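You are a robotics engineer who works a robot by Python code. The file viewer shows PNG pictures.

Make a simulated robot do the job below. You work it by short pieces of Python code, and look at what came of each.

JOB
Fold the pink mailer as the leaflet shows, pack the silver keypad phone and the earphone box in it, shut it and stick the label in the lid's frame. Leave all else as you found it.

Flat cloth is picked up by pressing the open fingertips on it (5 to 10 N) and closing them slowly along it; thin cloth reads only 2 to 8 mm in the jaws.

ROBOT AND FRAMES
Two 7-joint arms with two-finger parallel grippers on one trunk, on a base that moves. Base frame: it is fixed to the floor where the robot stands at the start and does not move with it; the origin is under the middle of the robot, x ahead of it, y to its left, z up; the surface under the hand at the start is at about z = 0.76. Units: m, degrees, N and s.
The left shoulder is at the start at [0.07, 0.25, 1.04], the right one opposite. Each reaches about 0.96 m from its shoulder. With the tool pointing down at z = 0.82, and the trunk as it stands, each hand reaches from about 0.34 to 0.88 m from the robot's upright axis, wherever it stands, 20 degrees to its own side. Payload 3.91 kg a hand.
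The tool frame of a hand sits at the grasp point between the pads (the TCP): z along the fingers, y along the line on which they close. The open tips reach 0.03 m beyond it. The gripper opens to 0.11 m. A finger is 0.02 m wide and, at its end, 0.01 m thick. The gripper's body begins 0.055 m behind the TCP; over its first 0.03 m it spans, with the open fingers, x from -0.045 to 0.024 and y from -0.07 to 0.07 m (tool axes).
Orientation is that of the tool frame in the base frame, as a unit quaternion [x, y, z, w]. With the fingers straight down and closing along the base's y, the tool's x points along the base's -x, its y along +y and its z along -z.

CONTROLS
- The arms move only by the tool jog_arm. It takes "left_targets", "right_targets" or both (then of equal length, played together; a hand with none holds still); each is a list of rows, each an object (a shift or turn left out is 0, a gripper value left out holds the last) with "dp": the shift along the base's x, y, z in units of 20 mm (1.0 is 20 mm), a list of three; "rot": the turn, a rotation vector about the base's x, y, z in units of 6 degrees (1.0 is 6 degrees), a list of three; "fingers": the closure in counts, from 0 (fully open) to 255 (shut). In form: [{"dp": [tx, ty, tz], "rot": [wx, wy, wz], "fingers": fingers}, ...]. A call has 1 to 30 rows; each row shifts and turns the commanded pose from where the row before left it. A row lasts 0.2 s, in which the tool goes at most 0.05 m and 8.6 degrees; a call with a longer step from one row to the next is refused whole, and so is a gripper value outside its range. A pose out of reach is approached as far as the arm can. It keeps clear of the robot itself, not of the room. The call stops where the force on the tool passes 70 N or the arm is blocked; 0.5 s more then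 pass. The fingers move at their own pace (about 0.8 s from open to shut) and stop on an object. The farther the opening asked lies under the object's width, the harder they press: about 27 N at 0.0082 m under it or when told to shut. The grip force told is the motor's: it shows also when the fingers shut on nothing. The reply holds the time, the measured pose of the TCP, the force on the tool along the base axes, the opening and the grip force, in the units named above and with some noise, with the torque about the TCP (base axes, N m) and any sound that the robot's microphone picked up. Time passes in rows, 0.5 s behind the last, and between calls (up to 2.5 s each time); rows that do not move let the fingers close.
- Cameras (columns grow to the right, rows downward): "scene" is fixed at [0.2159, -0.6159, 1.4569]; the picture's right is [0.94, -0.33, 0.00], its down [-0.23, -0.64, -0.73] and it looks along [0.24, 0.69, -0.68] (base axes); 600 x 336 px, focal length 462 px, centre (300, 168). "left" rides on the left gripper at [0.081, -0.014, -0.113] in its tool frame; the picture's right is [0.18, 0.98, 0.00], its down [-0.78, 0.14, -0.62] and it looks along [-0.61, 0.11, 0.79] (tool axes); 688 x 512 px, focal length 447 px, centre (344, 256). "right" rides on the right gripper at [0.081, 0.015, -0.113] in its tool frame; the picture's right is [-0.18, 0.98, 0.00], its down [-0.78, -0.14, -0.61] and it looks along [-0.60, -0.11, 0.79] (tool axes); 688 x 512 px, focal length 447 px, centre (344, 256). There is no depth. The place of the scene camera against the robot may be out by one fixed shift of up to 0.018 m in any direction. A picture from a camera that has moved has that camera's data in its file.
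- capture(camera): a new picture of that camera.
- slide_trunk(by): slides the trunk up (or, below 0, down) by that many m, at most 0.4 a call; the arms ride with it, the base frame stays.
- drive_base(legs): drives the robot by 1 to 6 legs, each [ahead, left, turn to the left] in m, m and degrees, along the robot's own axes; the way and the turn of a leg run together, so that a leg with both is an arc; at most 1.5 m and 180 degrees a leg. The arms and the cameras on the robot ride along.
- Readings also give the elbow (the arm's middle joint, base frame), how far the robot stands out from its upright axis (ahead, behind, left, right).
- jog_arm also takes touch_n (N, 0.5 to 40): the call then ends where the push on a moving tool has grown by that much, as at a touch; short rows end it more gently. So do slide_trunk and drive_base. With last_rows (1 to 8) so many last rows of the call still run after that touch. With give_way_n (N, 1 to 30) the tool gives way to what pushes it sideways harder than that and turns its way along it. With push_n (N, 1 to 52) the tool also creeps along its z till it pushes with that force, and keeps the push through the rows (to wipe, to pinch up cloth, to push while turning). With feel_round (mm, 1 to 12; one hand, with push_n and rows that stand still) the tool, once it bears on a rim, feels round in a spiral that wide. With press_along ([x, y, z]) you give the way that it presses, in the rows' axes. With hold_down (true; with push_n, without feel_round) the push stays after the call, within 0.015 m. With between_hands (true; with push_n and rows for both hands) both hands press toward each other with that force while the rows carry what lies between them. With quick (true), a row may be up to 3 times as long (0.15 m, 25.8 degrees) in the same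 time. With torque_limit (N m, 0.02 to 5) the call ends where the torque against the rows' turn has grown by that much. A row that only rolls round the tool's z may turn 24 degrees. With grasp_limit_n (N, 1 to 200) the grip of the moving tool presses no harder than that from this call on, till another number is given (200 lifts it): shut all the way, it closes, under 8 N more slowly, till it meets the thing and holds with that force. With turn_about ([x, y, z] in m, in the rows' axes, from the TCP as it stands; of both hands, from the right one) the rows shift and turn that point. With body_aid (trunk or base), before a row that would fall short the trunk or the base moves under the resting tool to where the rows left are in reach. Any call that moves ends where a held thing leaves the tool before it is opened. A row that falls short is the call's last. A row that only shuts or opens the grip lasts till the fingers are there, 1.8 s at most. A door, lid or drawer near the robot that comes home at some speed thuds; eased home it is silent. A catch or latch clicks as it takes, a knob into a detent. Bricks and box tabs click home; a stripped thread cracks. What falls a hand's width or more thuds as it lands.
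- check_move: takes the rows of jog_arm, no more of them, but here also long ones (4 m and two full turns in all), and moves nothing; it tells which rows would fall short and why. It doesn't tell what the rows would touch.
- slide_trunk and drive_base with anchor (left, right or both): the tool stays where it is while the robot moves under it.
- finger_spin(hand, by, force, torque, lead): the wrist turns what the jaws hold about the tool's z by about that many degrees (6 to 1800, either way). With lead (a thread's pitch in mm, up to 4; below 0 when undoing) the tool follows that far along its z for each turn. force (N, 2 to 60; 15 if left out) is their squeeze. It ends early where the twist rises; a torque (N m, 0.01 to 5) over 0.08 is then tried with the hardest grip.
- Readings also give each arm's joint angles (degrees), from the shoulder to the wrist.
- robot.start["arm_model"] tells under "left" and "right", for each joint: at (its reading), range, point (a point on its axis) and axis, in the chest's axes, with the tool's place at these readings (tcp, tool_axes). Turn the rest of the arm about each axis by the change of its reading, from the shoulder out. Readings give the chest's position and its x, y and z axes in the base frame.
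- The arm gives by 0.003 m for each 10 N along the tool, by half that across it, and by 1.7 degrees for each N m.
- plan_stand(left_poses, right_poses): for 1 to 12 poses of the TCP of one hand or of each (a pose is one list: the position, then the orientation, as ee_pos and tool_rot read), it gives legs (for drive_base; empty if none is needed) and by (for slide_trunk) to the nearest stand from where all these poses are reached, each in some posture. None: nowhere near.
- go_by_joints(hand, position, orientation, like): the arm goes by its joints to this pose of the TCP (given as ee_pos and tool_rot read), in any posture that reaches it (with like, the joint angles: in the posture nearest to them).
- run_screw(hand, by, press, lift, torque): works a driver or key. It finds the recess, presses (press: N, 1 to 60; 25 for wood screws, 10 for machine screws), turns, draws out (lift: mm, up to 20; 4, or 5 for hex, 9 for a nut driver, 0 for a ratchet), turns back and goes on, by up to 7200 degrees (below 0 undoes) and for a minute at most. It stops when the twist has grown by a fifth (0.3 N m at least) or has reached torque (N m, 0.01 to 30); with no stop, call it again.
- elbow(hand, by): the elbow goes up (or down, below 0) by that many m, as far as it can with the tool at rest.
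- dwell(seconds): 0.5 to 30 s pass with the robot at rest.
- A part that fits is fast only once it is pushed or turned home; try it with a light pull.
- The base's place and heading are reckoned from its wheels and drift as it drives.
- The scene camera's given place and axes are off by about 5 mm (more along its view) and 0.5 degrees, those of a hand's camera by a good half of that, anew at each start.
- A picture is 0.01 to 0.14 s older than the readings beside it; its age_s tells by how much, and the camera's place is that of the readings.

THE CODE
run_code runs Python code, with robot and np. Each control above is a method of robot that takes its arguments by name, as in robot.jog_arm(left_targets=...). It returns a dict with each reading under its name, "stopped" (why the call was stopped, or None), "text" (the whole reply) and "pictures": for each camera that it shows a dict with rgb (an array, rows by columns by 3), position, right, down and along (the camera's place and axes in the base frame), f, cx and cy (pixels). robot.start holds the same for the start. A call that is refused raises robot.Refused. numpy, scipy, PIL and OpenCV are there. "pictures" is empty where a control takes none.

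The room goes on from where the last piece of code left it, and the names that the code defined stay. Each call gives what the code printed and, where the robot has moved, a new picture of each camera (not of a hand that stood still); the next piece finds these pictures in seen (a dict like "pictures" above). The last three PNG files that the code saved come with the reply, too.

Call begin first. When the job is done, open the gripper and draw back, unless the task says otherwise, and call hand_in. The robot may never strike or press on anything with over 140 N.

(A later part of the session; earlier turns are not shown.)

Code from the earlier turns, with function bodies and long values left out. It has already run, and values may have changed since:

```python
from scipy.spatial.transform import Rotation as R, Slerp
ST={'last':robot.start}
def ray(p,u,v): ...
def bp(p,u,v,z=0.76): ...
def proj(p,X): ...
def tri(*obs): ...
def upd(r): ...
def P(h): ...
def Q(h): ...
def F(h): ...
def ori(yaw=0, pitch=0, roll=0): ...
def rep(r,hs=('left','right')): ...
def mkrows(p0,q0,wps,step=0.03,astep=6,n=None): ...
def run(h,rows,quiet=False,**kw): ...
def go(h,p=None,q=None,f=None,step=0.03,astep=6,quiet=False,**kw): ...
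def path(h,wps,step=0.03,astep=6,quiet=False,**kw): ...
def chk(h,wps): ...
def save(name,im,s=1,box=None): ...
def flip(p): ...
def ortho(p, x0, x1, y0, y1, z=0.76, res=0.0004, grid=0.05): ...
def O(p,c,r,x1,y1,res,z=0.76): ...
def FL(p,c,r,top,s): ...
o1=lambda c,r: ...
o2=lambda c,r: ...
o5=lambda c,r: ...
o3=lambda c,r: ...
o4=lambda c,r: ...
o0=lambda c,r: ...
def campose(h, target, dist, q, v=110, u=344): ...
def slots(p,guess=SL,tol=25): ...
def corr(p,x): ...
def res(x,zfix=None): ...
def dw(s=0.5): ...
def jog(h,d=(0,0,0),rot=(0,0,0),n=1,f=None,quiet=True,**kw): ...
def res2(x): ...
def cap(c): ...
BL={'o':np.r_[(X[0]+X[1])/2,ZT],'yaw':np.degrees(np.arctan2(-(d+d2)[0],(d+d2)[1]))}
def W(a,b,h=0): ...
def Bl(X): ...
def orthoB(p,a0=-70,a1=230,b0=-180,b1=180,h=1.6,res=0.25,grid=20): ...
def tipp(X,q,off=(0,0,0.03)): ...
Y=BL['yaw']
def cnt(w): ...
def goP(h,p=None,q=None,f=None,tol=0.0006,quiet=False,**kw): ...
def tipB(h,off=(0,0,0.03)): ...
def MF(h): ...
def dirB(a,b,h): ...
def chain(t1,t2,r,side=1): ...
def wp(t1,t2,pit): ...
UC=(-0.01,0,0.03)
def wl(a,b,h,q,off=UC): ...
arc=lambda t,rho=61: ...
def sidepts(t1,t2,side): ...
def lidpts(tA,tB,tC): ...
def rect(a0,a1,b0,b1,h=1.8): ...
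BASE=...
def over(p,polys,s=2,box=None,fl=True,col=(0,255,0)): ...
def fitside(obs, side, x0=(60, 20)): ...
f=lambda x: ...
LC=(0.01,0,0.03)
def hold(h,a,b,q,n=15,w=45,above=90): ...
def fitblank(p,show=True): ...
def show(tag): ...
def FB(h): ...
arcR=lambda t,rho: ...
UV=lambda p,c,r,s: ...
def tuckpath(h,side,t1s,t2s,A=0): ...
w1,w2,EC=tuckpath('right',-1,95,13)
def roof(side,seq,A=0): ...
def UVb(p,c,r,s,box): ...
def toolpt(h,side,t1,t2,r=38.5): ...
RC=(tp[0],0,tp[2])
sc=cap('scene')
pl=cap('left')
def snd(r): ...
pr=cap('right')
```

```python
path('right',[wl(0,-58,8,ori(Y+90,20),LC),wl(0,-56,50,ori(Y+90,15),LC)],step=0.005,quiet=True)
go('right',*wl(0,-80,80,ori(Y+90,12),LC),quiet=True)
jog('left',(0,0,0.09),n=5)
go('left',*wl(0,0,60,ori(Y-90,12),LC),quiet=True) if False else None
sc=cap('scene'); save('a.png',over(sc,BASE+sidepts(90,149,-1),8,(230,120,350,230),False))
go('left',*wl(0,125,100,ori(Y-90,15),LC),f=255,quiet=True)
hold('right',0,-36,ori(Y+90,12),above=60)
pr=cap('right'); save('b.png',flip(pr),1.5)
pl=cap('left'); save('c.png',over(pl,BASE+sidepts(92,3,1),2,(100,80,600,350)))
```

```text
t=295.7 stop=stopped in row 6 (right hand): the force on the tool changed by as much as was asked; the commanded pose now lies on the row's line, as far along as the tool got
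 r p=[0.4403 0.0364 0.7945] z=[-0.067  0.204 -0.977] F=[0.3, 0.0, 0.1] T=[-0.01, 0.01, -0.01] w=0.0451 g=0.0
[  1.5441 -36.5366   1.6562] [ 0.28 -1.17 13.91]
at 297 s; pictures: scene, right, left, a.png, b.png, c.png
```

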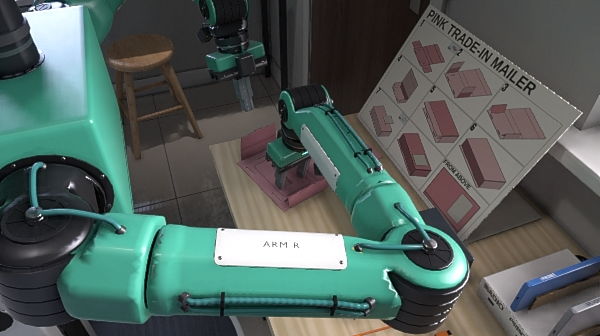

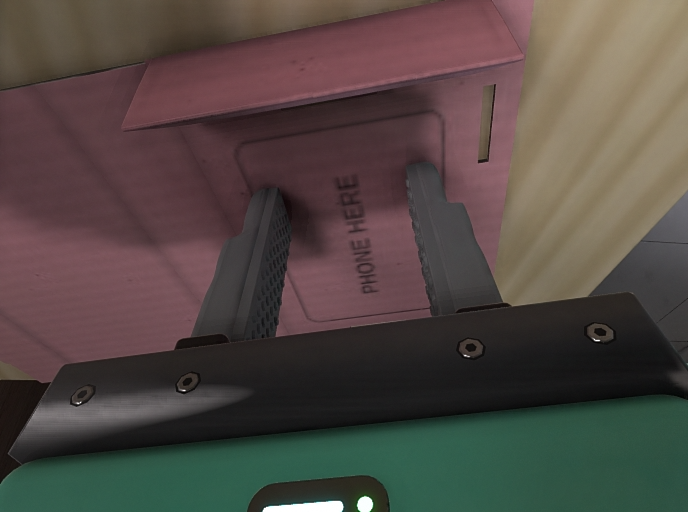

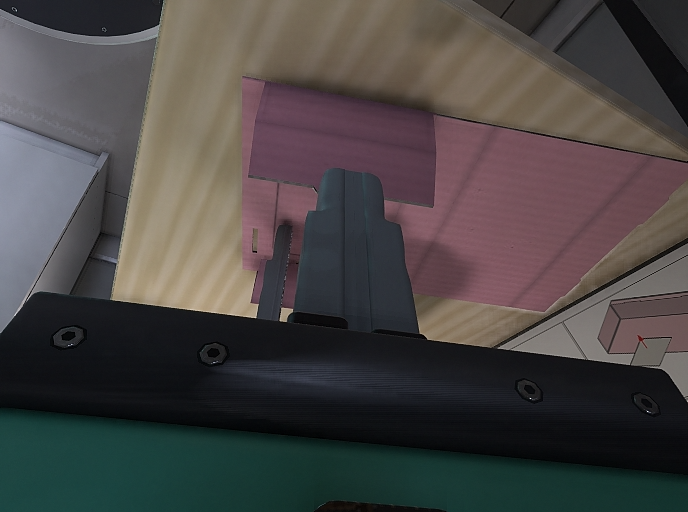

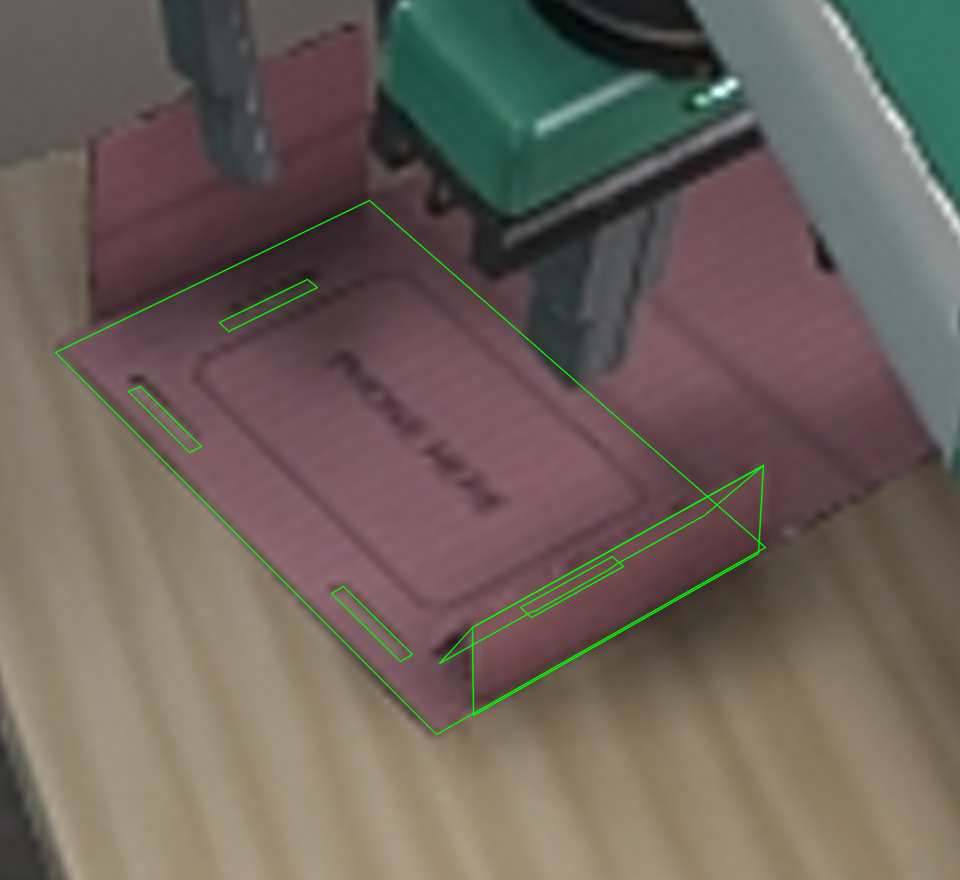

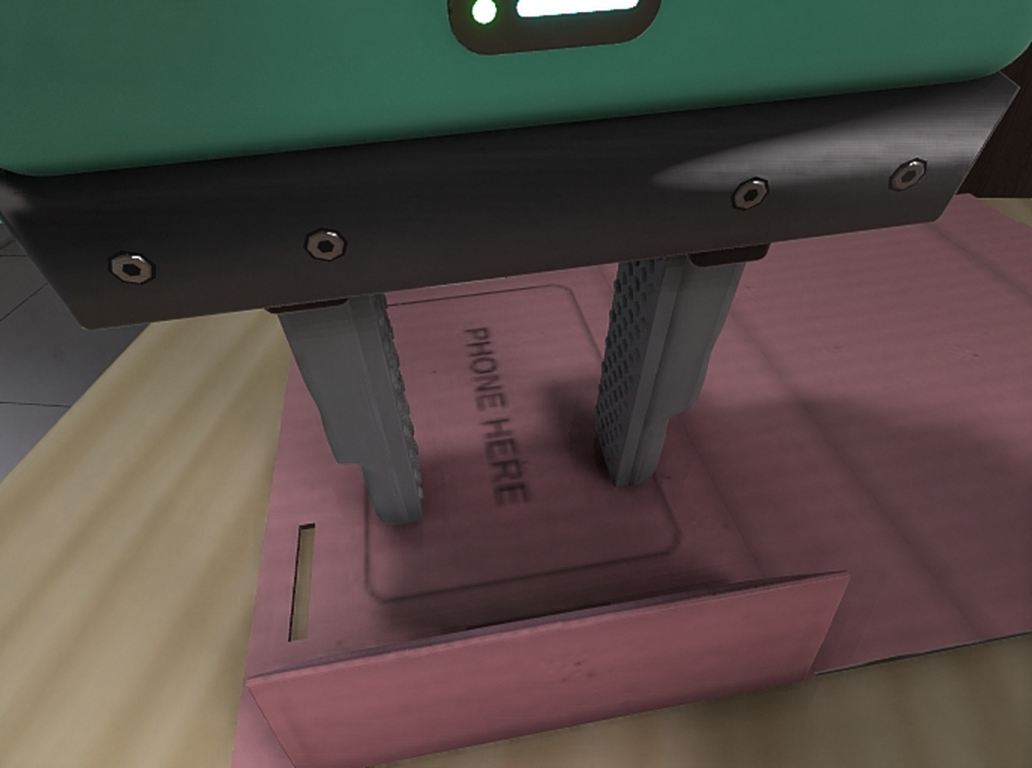

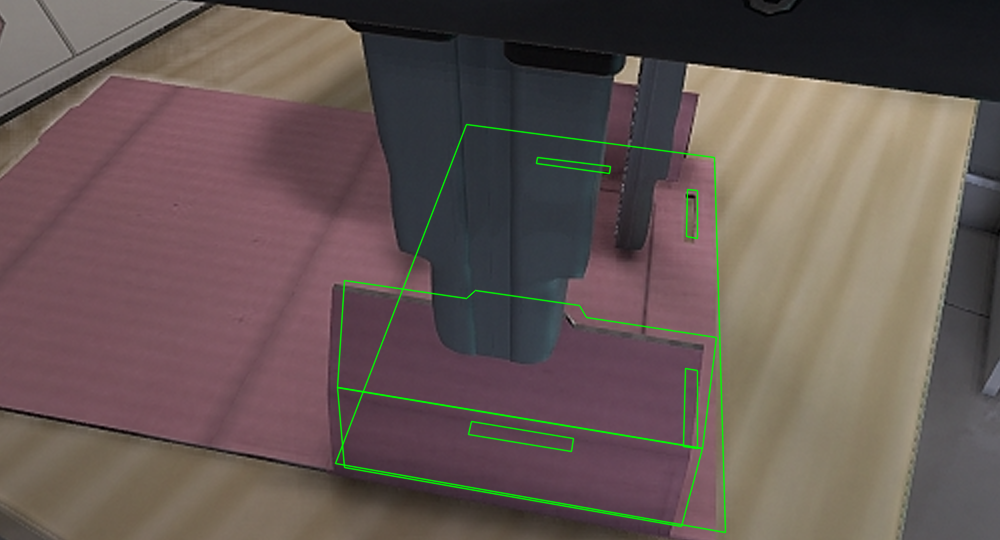

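```python
BL['o']=W(1.5,0.7,0); BL['yaw']-=1.0; Y=BL['yaw']
q30=ori(Y-90,30)
r=path('left',[wl(0,115,55,q30)]+[wl(0,*arc(t,54),q30) for t in (85,100,110,120,130,141)],step=0.005,quiet=True)
r=dw(1); print(tipB('left',UC),FB('left'))
pl=cap('left'); save('a.png',over(pl,BASE+sidepts(131,22,1),2,(100,0,600,330)))
r=path('left',[wl(0,*arc(t,54),q30) for t in (125,110,95)]+[wl(0,100,60,q30),wl(0,100,88,ori(Y-90,12))],step=0.006,quiet=True)
r=dw(1)
pl=cap('left'); save('b.png',over(pl,BASE+sidepts(100,4,1),2,(100,0,600,330)))
sc=cap('scene'); save('c.png',over(sc,BASE+sidepts(100,4,1),8,(220,110,320,190),False))
```

```text
[-2.149  47.1298 33.9567] [-0.1807  0.3364  0.61  ]
at 310 s; pictures: scene, left, a.png, b.png, c.png
```

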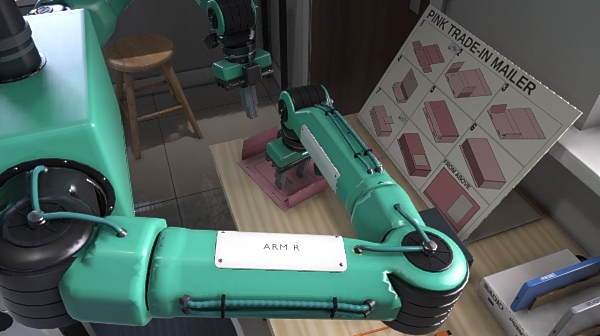

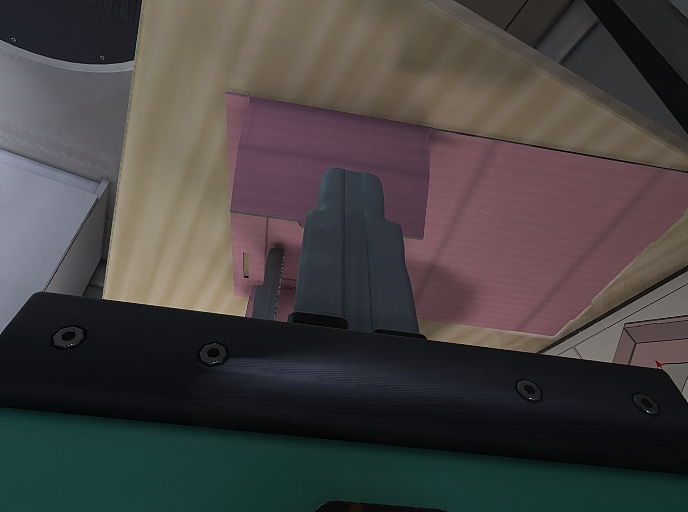

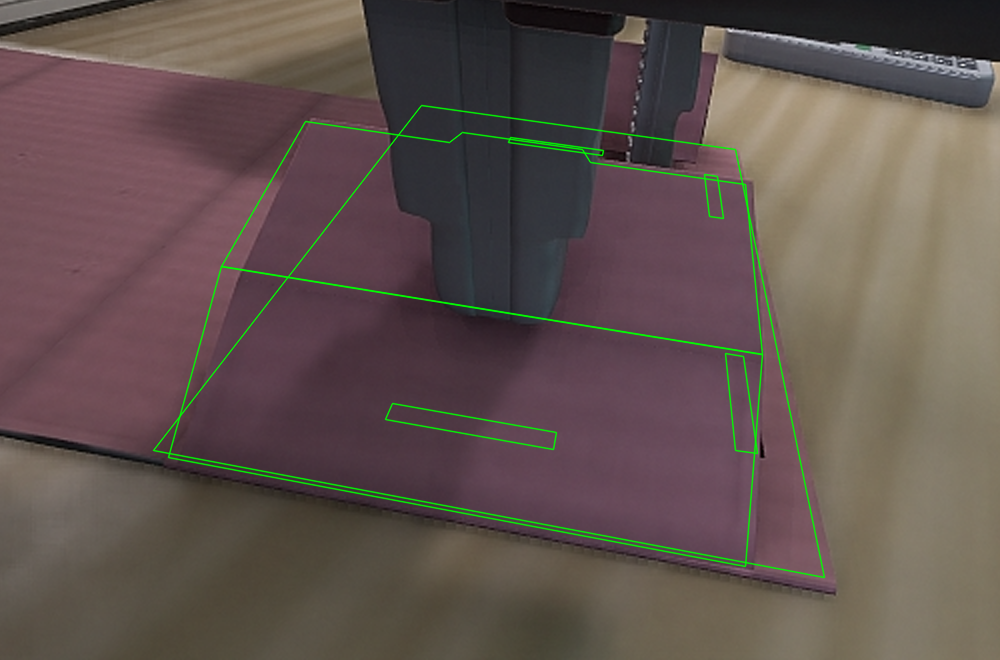

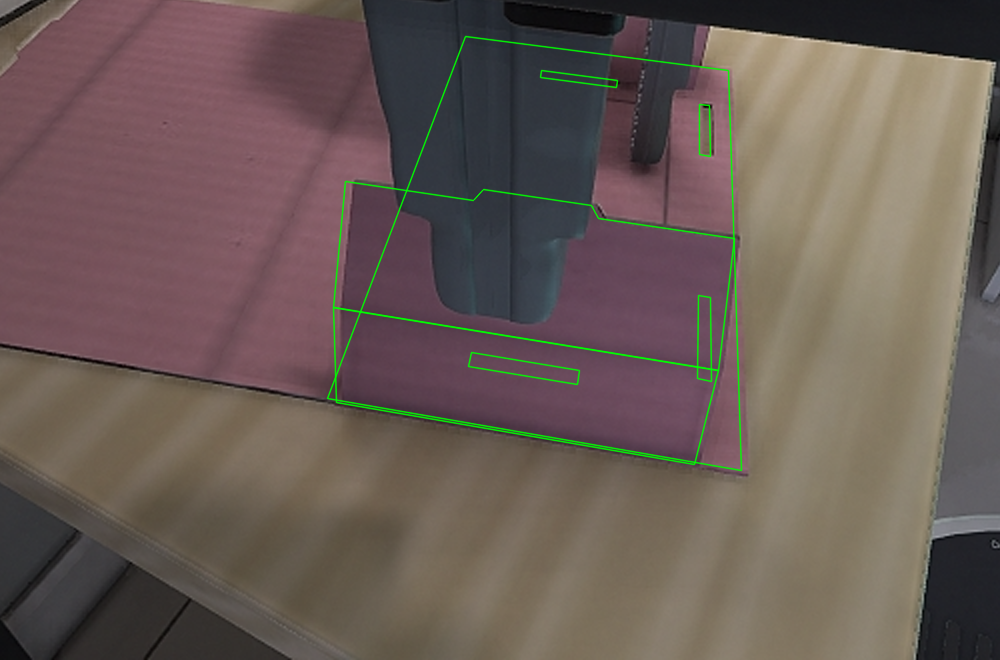

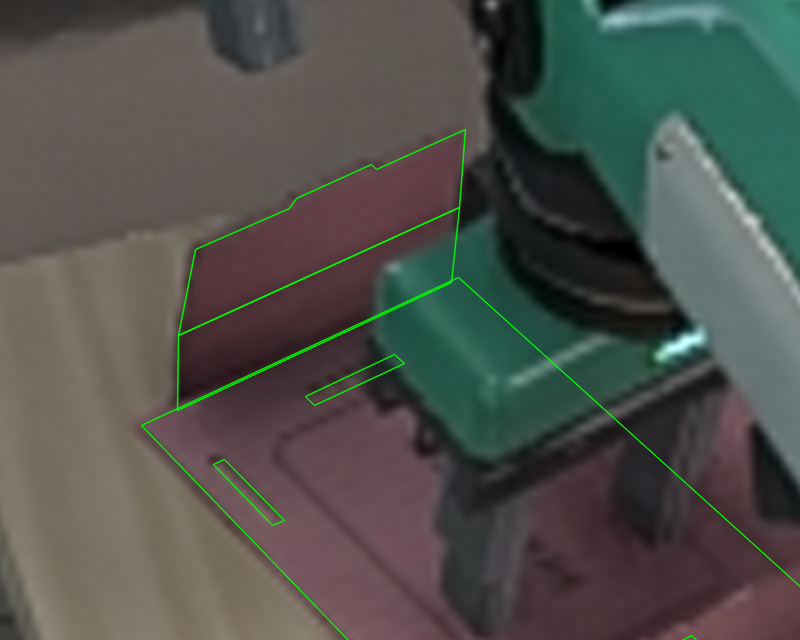

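```python
A=-1
q6=ori(Y-90,6)
goP('left',*wl(A,75.5,80,q6,EC))
seq=[wl(A,74.5,71,q6,EC)]+[wl(A,*chain(t1,t2,38.5),q6,EC) for t1,t2 in ((92,30),(87,43),(80,57))]
r=path('left',seq,step=0.002,astep=2); dw(); print(tipB('left',EC),FB('left'))
pl=cap('left'); save('a.png',over(pl,BASE+sidepts(80,57,1),2,(100,0,600,330)))
r=path('left',[wl(A,64,70,q6,EC),wl(A,66,80,q6,EC),wl(A,95,95,ori(Y-90,20),EC)],step=0.005,quiet=True); dw(1)
pl=cap('left'); save('b.png',over(pl,BASE+sidepts(98,25,1),2,(100,0,600,330)))
sc=cap('scene'); save('c.png',over(sc,BASE+sidepts(98,25,1),8,(220,110,320,190),False))
```

```text
t=313.4 stop=None
 l p=[0.4046 0.1441 0.8671] z=[ 0.03  -0.097 -0.995] F=[0.4, 0.0, 0.1] T=[0.0, 0.0, -0.02] w=0.0002 g=21.7
   err mm [-1.1  0.  -2.2] tipB [-2.  76.9 77.7]
t=316.2 stop=None
 l p=[0.4103 0.1322 0.8566] z=[ 0.036 -0.105 -0.994] F=[1.3, -6.3, 18.6] T=[-0.26, 0.0, 0.02] w=0.0002 g=20.7
[ 0.1605 62.7465 67.4   ] [-0.1686 -6.1424 18.14  ]
at 320 s; pictures: scene, left, a.png, b.png, c.png
```

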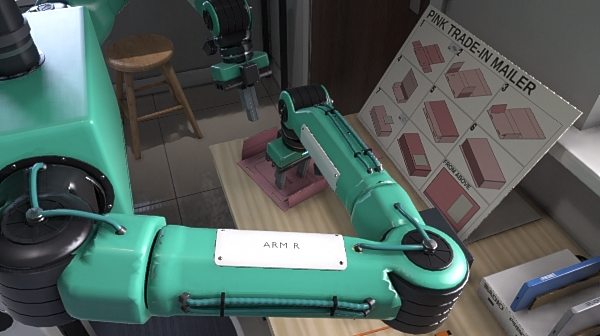

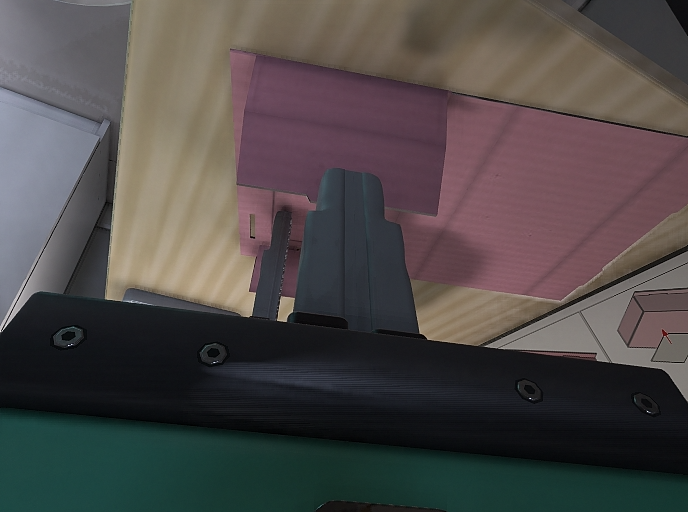

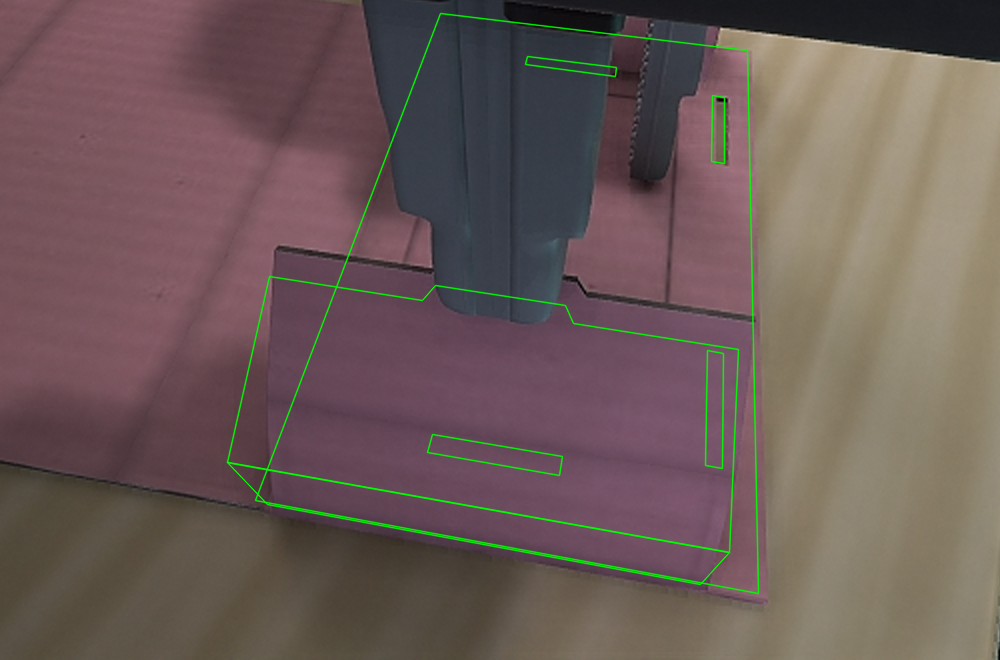

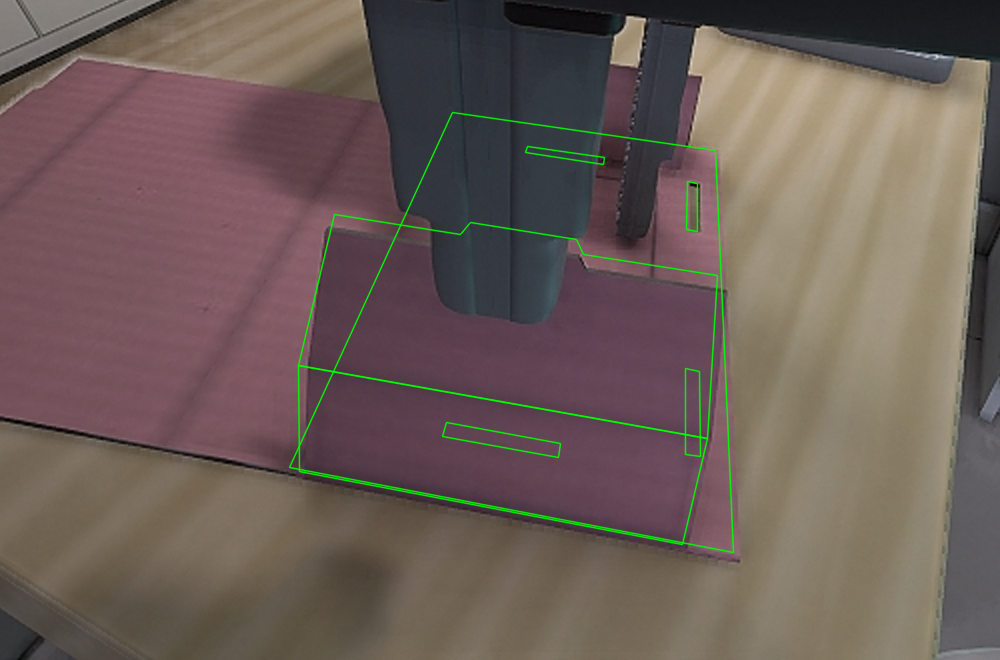

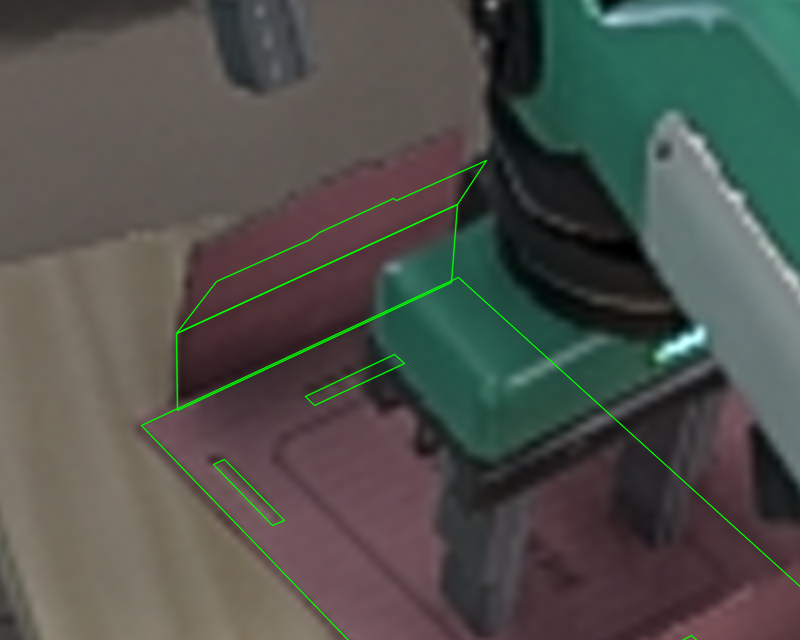

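```python
TC=(0,0,0.03)
qf=ori(Y,0)
def pinchwp(t1,lean,r=18):
    b,hh=chain(t1,90+lean-t1,r); return wl(0,b,hh,ori(Y,0,lean*-1*-1*-1) if False else ori(Y,0,-lean*-1*-1*-1*-1),TC)
# fingers point outward (+b) when the hand leans inward
def pinchwp(t1,lean,r=18):
    b,hh=chain(t1,90+lean-t1,r); return wl(0,b,hh,ori(Y,0,lean),TC)
pw=[pinchwp(t,l) for t,l in ((80,2),(70,4),(60,7),(50,10),(42,13),(35,15))]
print(R.from_euler('z',-Y,degrees=True).apply(pw[-1][1].apply([0,0,1])))
chk('left',[wl(0,110,105,qf,TC),wl(0,84,80,qf,TC),wl(0,84,51,qf,TC),wl(0,88.5,51,qf,TC)]+pw)
path('left',[wl(0,115,105,qf,TC)+(cnt(34),),wl(0,84,82,qf,TC)],quiet=True)
goP('left',*wl(0,84,51,qf,TC),step=0.008,touch_n=4)
pl=cap('left'); save('b.png',over(pl,BASE+sidepts(100,4,1),2,(100,0,600,330)))
```

```text
[-0.      0.2588 -0.9659]
every row is in reach
t=328.2 stop=None
 l p=[0.4057 0.1481 0.8408] z=[-0.004  0.001 -1.   ] F=[0.2, 0.2, -0.3] T=[-0.01, -0.04, -0.03] w=0.0337 g=0.1
   err mm [ 0.3 -0.5  0.2] tipB [ 0.1 83.5 51.2]
at 328 s; pictures: scene, left, b.png
```

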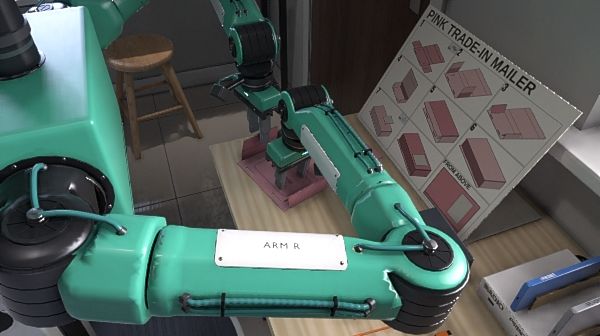

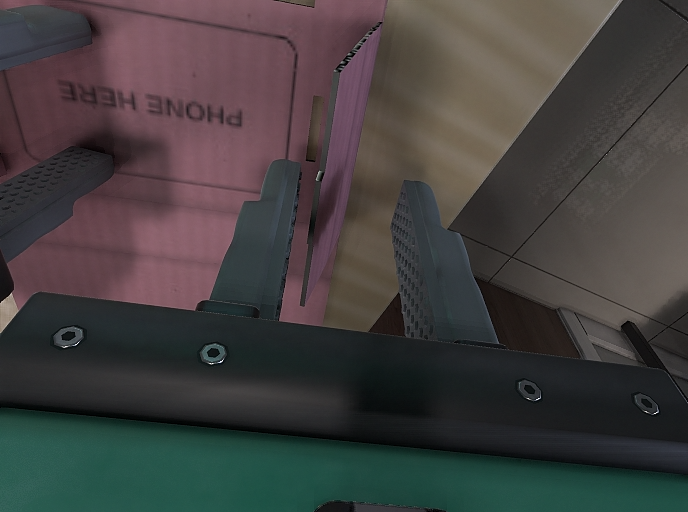

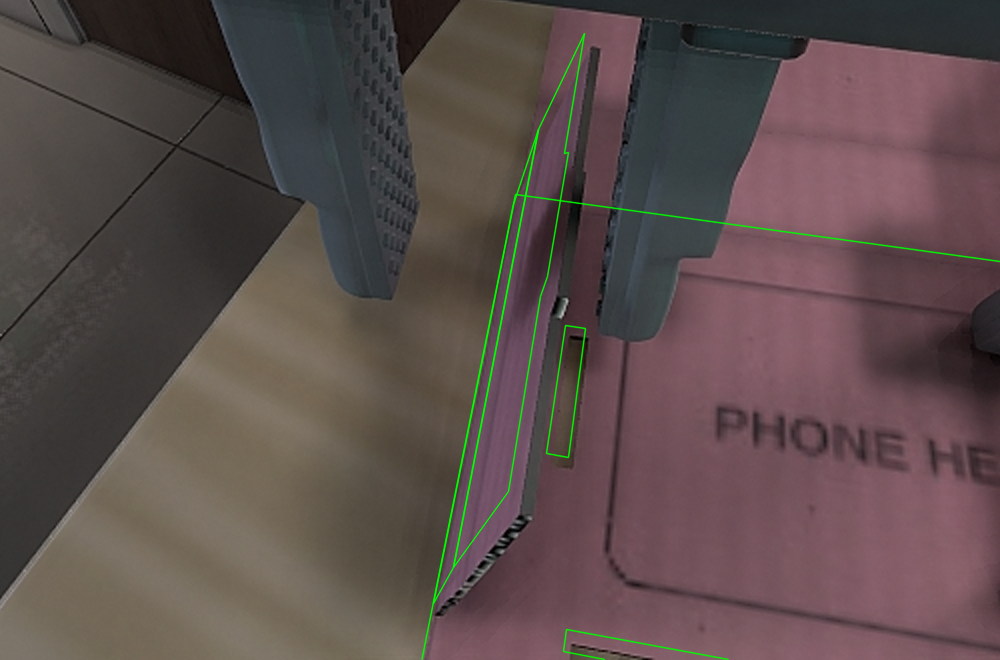

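```python
go('left',*wl(-1.5,89,51,qf,TC),step=0.003,quiet=True)
r=jog('left',f=255,n=1,grasp_limit_n=7); dw(1); print(ST['left_width'],ST['left_gripper_force'],tipB('left'),FB('left'))
pw=[(w[0]+dirB(-0.0015,0,0),w[1]) for w in pw]
for k in (0,2,4):
    r=path('left',pw[k:k+2],step=0.003,astep=2,quiet=True); dw(); print(r['stopped'],ST['left_width'],tipB('left'),FB('left'))
    if r['stopped'] or np.linalg.norm(FB('left'))>14: break
pl=cap('left'); save('b.png',over(pl,BASE+sidepts(35,70,1),2,(100,0,600,330)))
```

```text
0.0018 9.1 [-1.4077 89.7515 49.6001] [-2.6102 -0.1016  1.44  ]
None 0.0018 [-1.8437 96.2047 50.0662] [-0.0793 -1.6158  0.85  ]
None 0.0018 [ -1.5252 106.1944  42.3765] [-1.9004 -0.9002  1.01  ]
None 0.0018 [ -1.6511 110.9845  37.0853] [ 1.5984 -1.108   0.8   ]
at 337 s; pictures: scene, left, b.png
```

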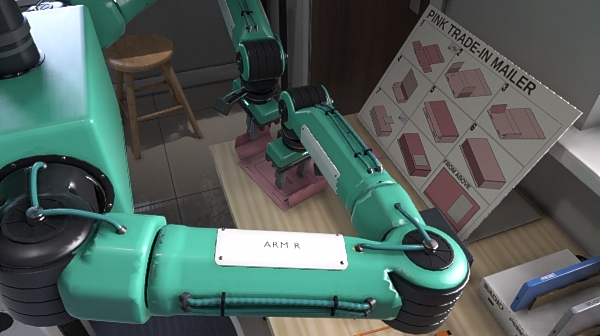

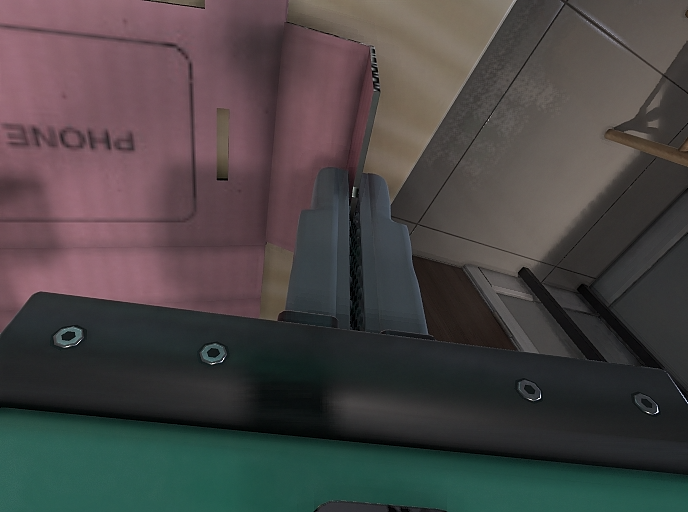

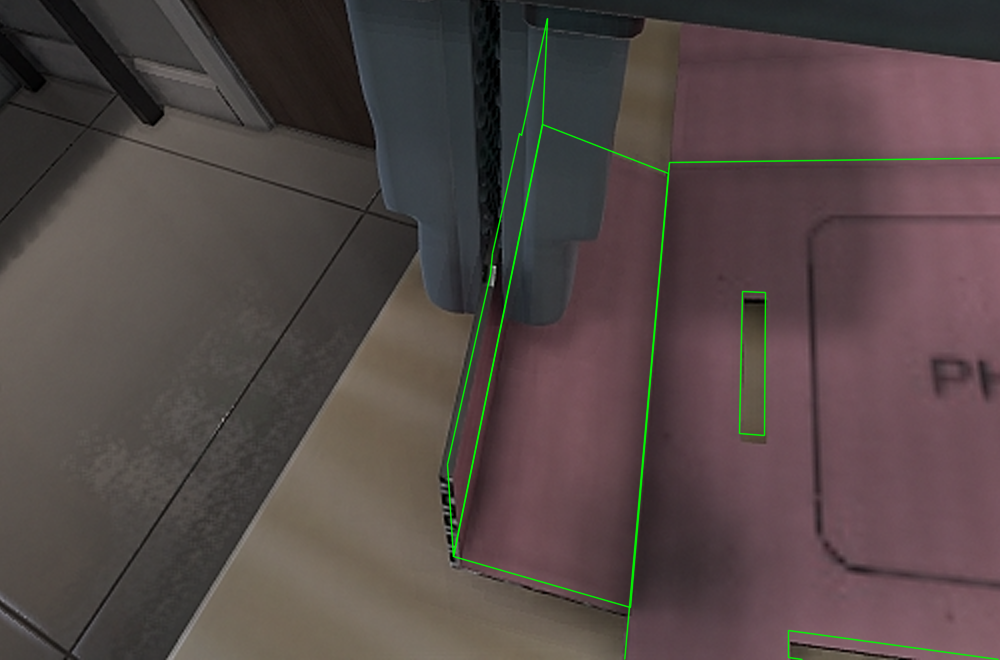

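```python
jog('left',f=cnt(50),n=3,grasp_limit_n=200)
path('left',[wl(-1.5,103,60,ori(Y,0,5),TC),wl(-1.5,103,90,ori(Y,0,0),TC)],step=0.006,quiet=True); dw(1)
pl=cap('left'); save('b.png',over(pl,BASE+sidepts(62,40,1),3,(180,0,520,300)))
```

```text
at 342 s; pictures: scene, left, b.png
```

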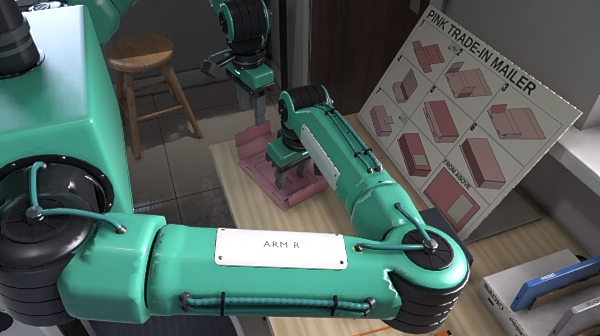

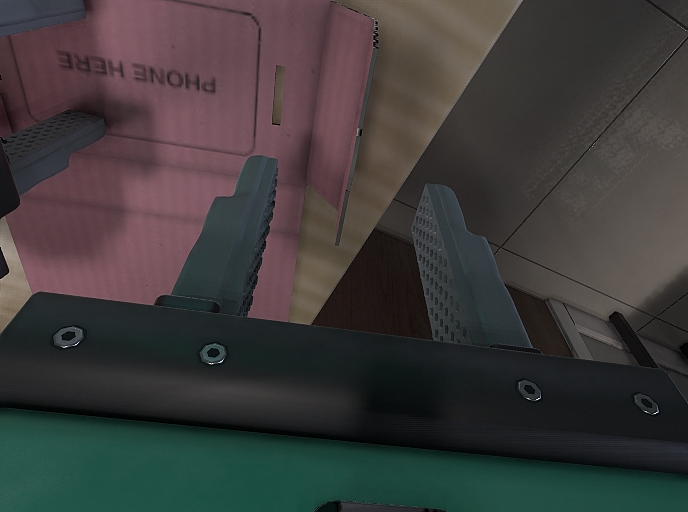

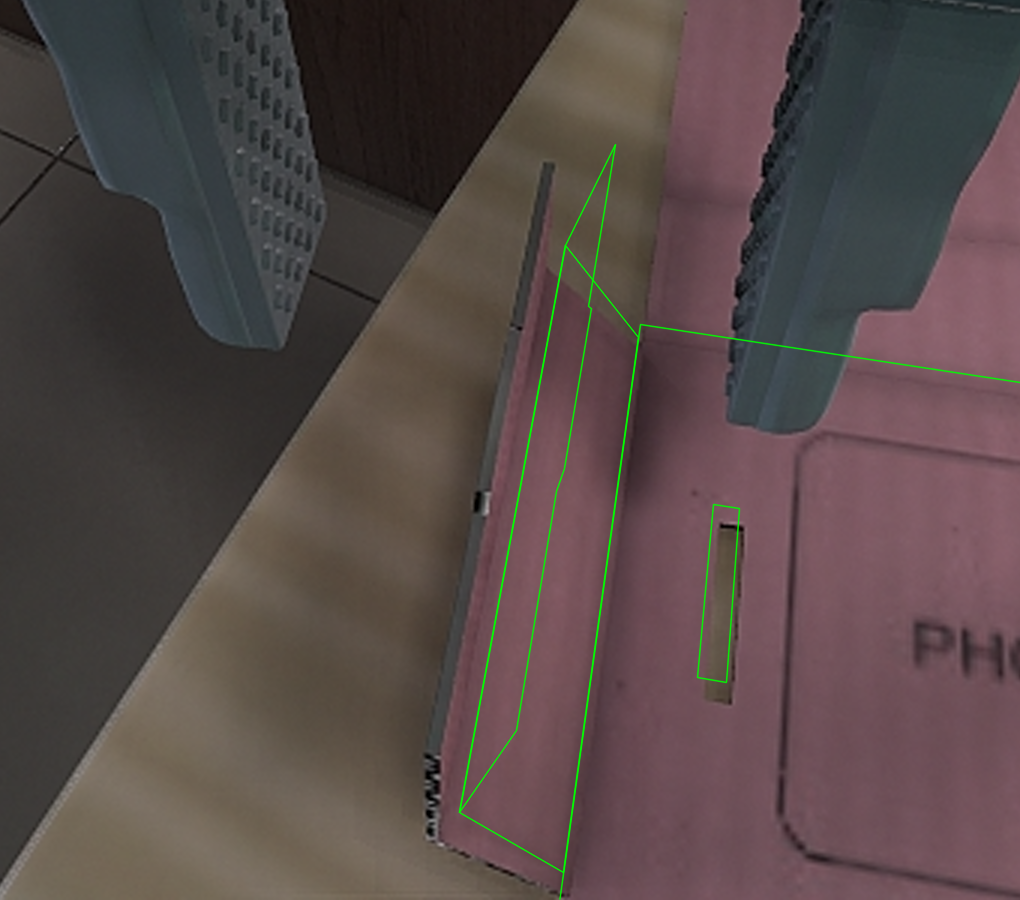

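```python
BL['o']=W(-1.5,0,0)
path('left',[wl(0,135,95,q30)+(255,),wl(0,130,45,q30)],quiet=True,step=0.02)
r=path('left',[wl(0,*arc(t,rho),q30) for t,rho in ((65,48),(80,48),(95,48),(110,49),(120,50),(130,52),(141,53.5))],step=0.005,quiet=True,touch_n=8)
r=dw(1); print(tipB('left',UC),FB('left'))
pl=cap('left'); save('a.png',over(pl,BASE+sidepts(133,40,1),2,(100,0,600,330)))
r=path('left',[wl(0,*arc(t,54),q30) for t in (125,110,95)]+[wl(0,100,60,q30),wl(0,100,88,ori(Y-90,15))],step=0.006,quiet=True)
r=dw(1)
pl=cap('left'); save('b.png',over(pl,BASE+sidepts(100,35,1),2,(100,0,600,330)))
sc=cap('scene'); save('c.png',over(sc,BASE+sidepts(100,35,1),8,(220,110,320,190),False))
```

```text
[-1.1476 47.8369 36.3698] [-0.0702  0.6686  0.81  ]
at 357 s; pictures: scene, left, a.png, b.png, c.png
```

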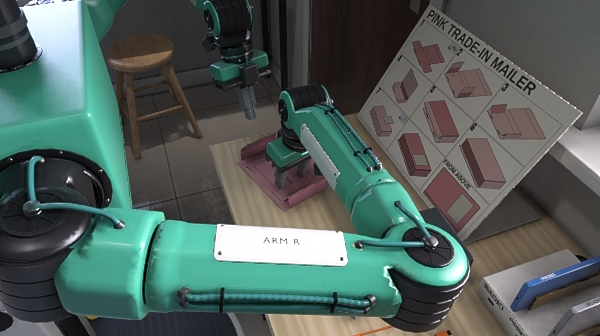

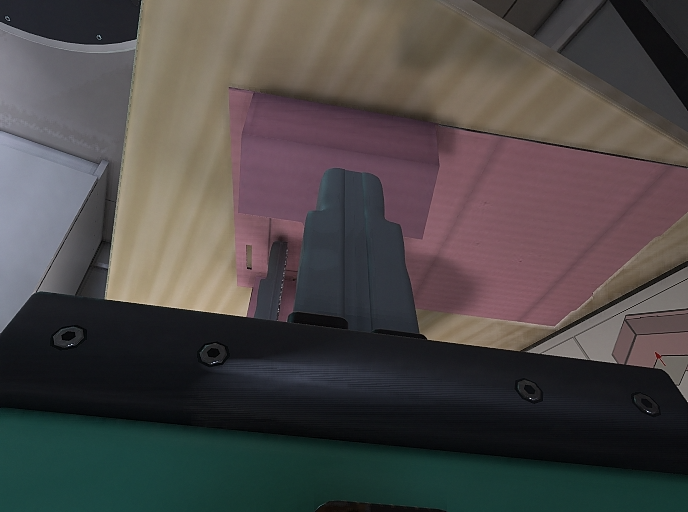

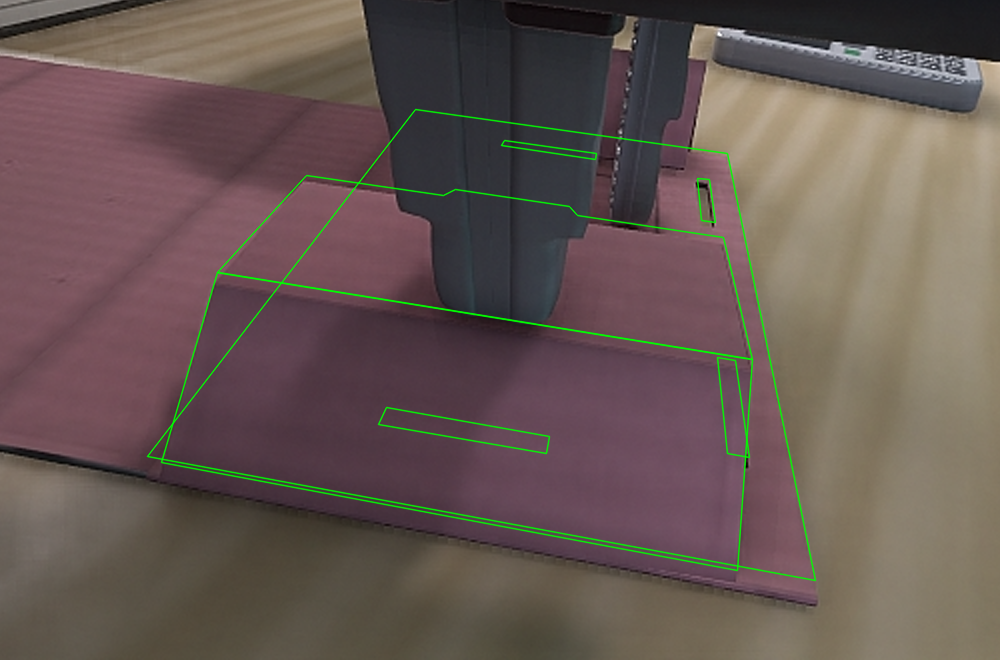

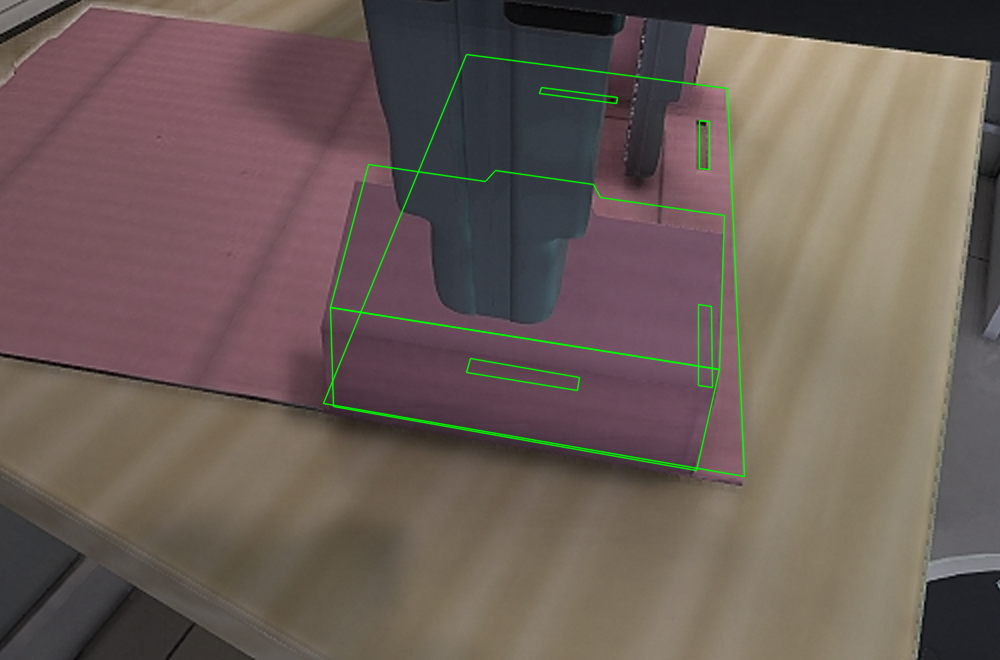

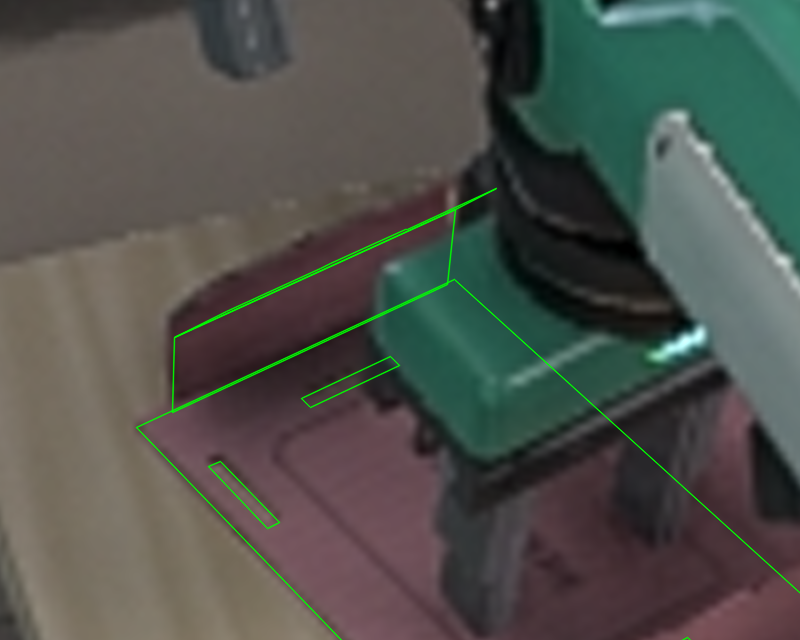

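```python
r=path('left',[wl(0,85,60,q30),wl(0,*arc(115,52),q30),wl(0,*arc(130,52),q30),wl(0,45,30.5,q30)],step=0.005,quiet=True,touch_n=8)
r=dw(1); print(tipB('left',UC),FB('left'))
r=path('left',[wl(0,*arc(t,56),q30) for t in (125,110,95)]+[wl(0,100,65,q30),wl(0,100,88,ori(Y-90,15))],step=0.006,quiet=True)
r=dw(1)
pl=cap('left'); save('b.png',over(pl,BASE+sidepts(100,36,1),2,(100,0,600,330)))
sc=cap('scene'); save('c.png',over(sc,BASE+sidepts(100,36,1),8,(220,110,320,190),False))
```

```text
t=361.3 stop=stopped in row 18 (left hand): the force on the tool changed by as much as was asked; the commanded pose now lies on the row's line, as far along as the tool got
 l p=[0.409  0.1345 0.8128] z=[ 0.14  -0.478 -0.867] F=[-1.0, 0.7, 1.2] T=[0.01, 0.01, 0.01] w=0.0001 g=19.9
[ 0.7939 45.8712 32.162 ] [-0.0407  0.4196  1.13  ]
at 367 s; pictures: scene, b.png, c.png
```

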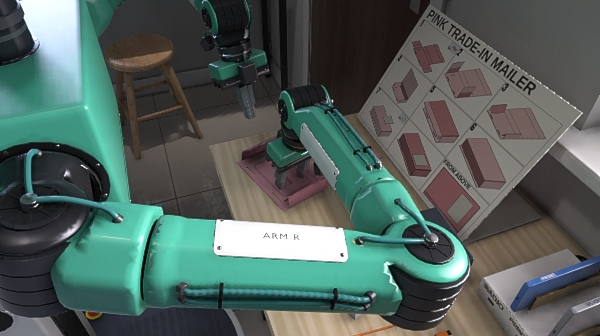

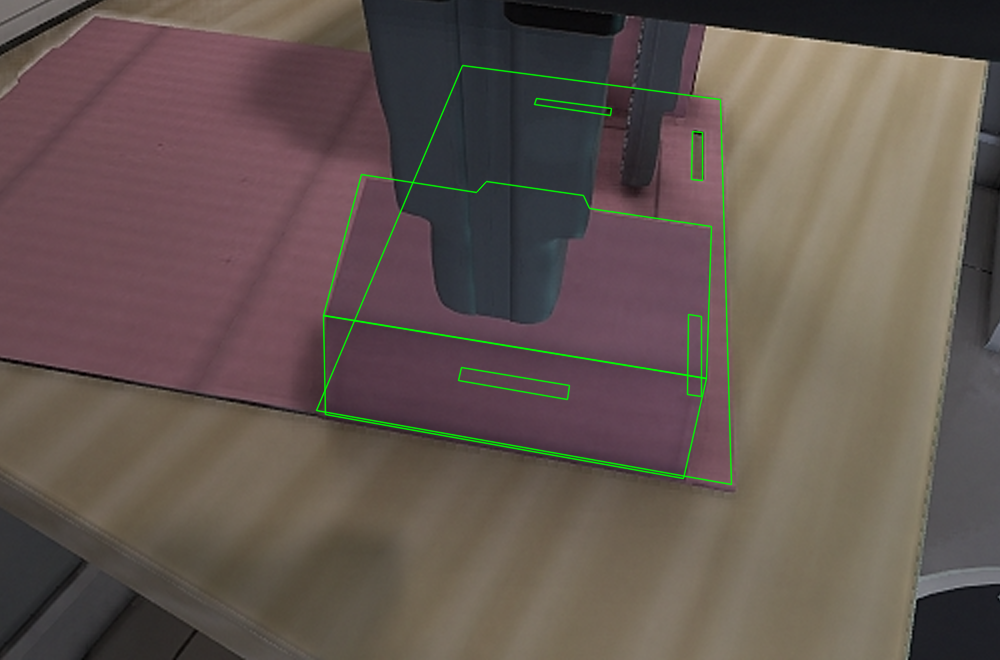

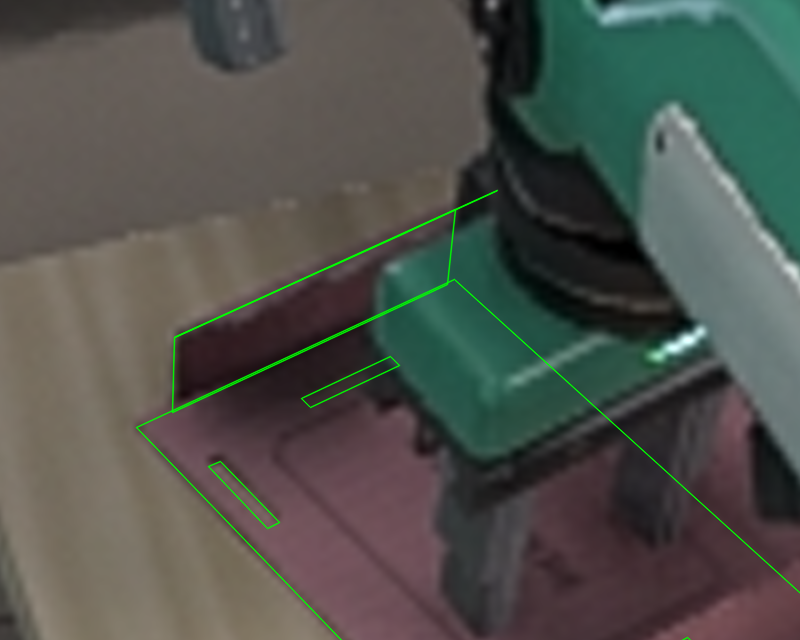

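```python
q48=ori(Y-90,48)
RC=(0.0094,0,0.006)
go('left',*wl(0,65,90,q48,RC),quiet=True); goP('left',*wl(0,50,66,q48,RC),step=0.01)
w0=roof(1,[(100,36,48),(94,47,48)])
RC=(0.0094,0,0.0008)
w1=roof(1,[(90,57,46),(92,68,43),(95,78,40),(96,88,37)])
r=path('left',w0+w1[:2],step=0.002,astep=2,touch_n=8); dw(); print(tipB('left',RC),FB('left'))
pl=cap('left'); save('a.png',over(pl,BASE+sidepts(92,68,1),2,(100,0,600,330)))
```

```text
t=372.1 stop=None
 l p=[0.4136 0.1138 0.8343] z=[ 0.217 -0.709 -0.671] F=[0.6, 0.1, -0.3] T=[-0.01, -0.03, 0.01] w=0.0001 g=19.1
   err mm [-0.7 -0.  -2.3] tipB [-0.5 26.1 54.6]
t=375.7 stop=None
 l p=[0.4141 0.1116 0.8151] z=[ 0.202 -0.656 -0.728] F=[-0.4, -0.8, 1.0] T=[-0.04, 0.02, -0.02] w=0.0001 g=18.7
[-0.6826 52.4405 48.37  ] [-0.3749 -1.2448  1.07  ]
at 376 s; pictures: scene, left, a.png
```

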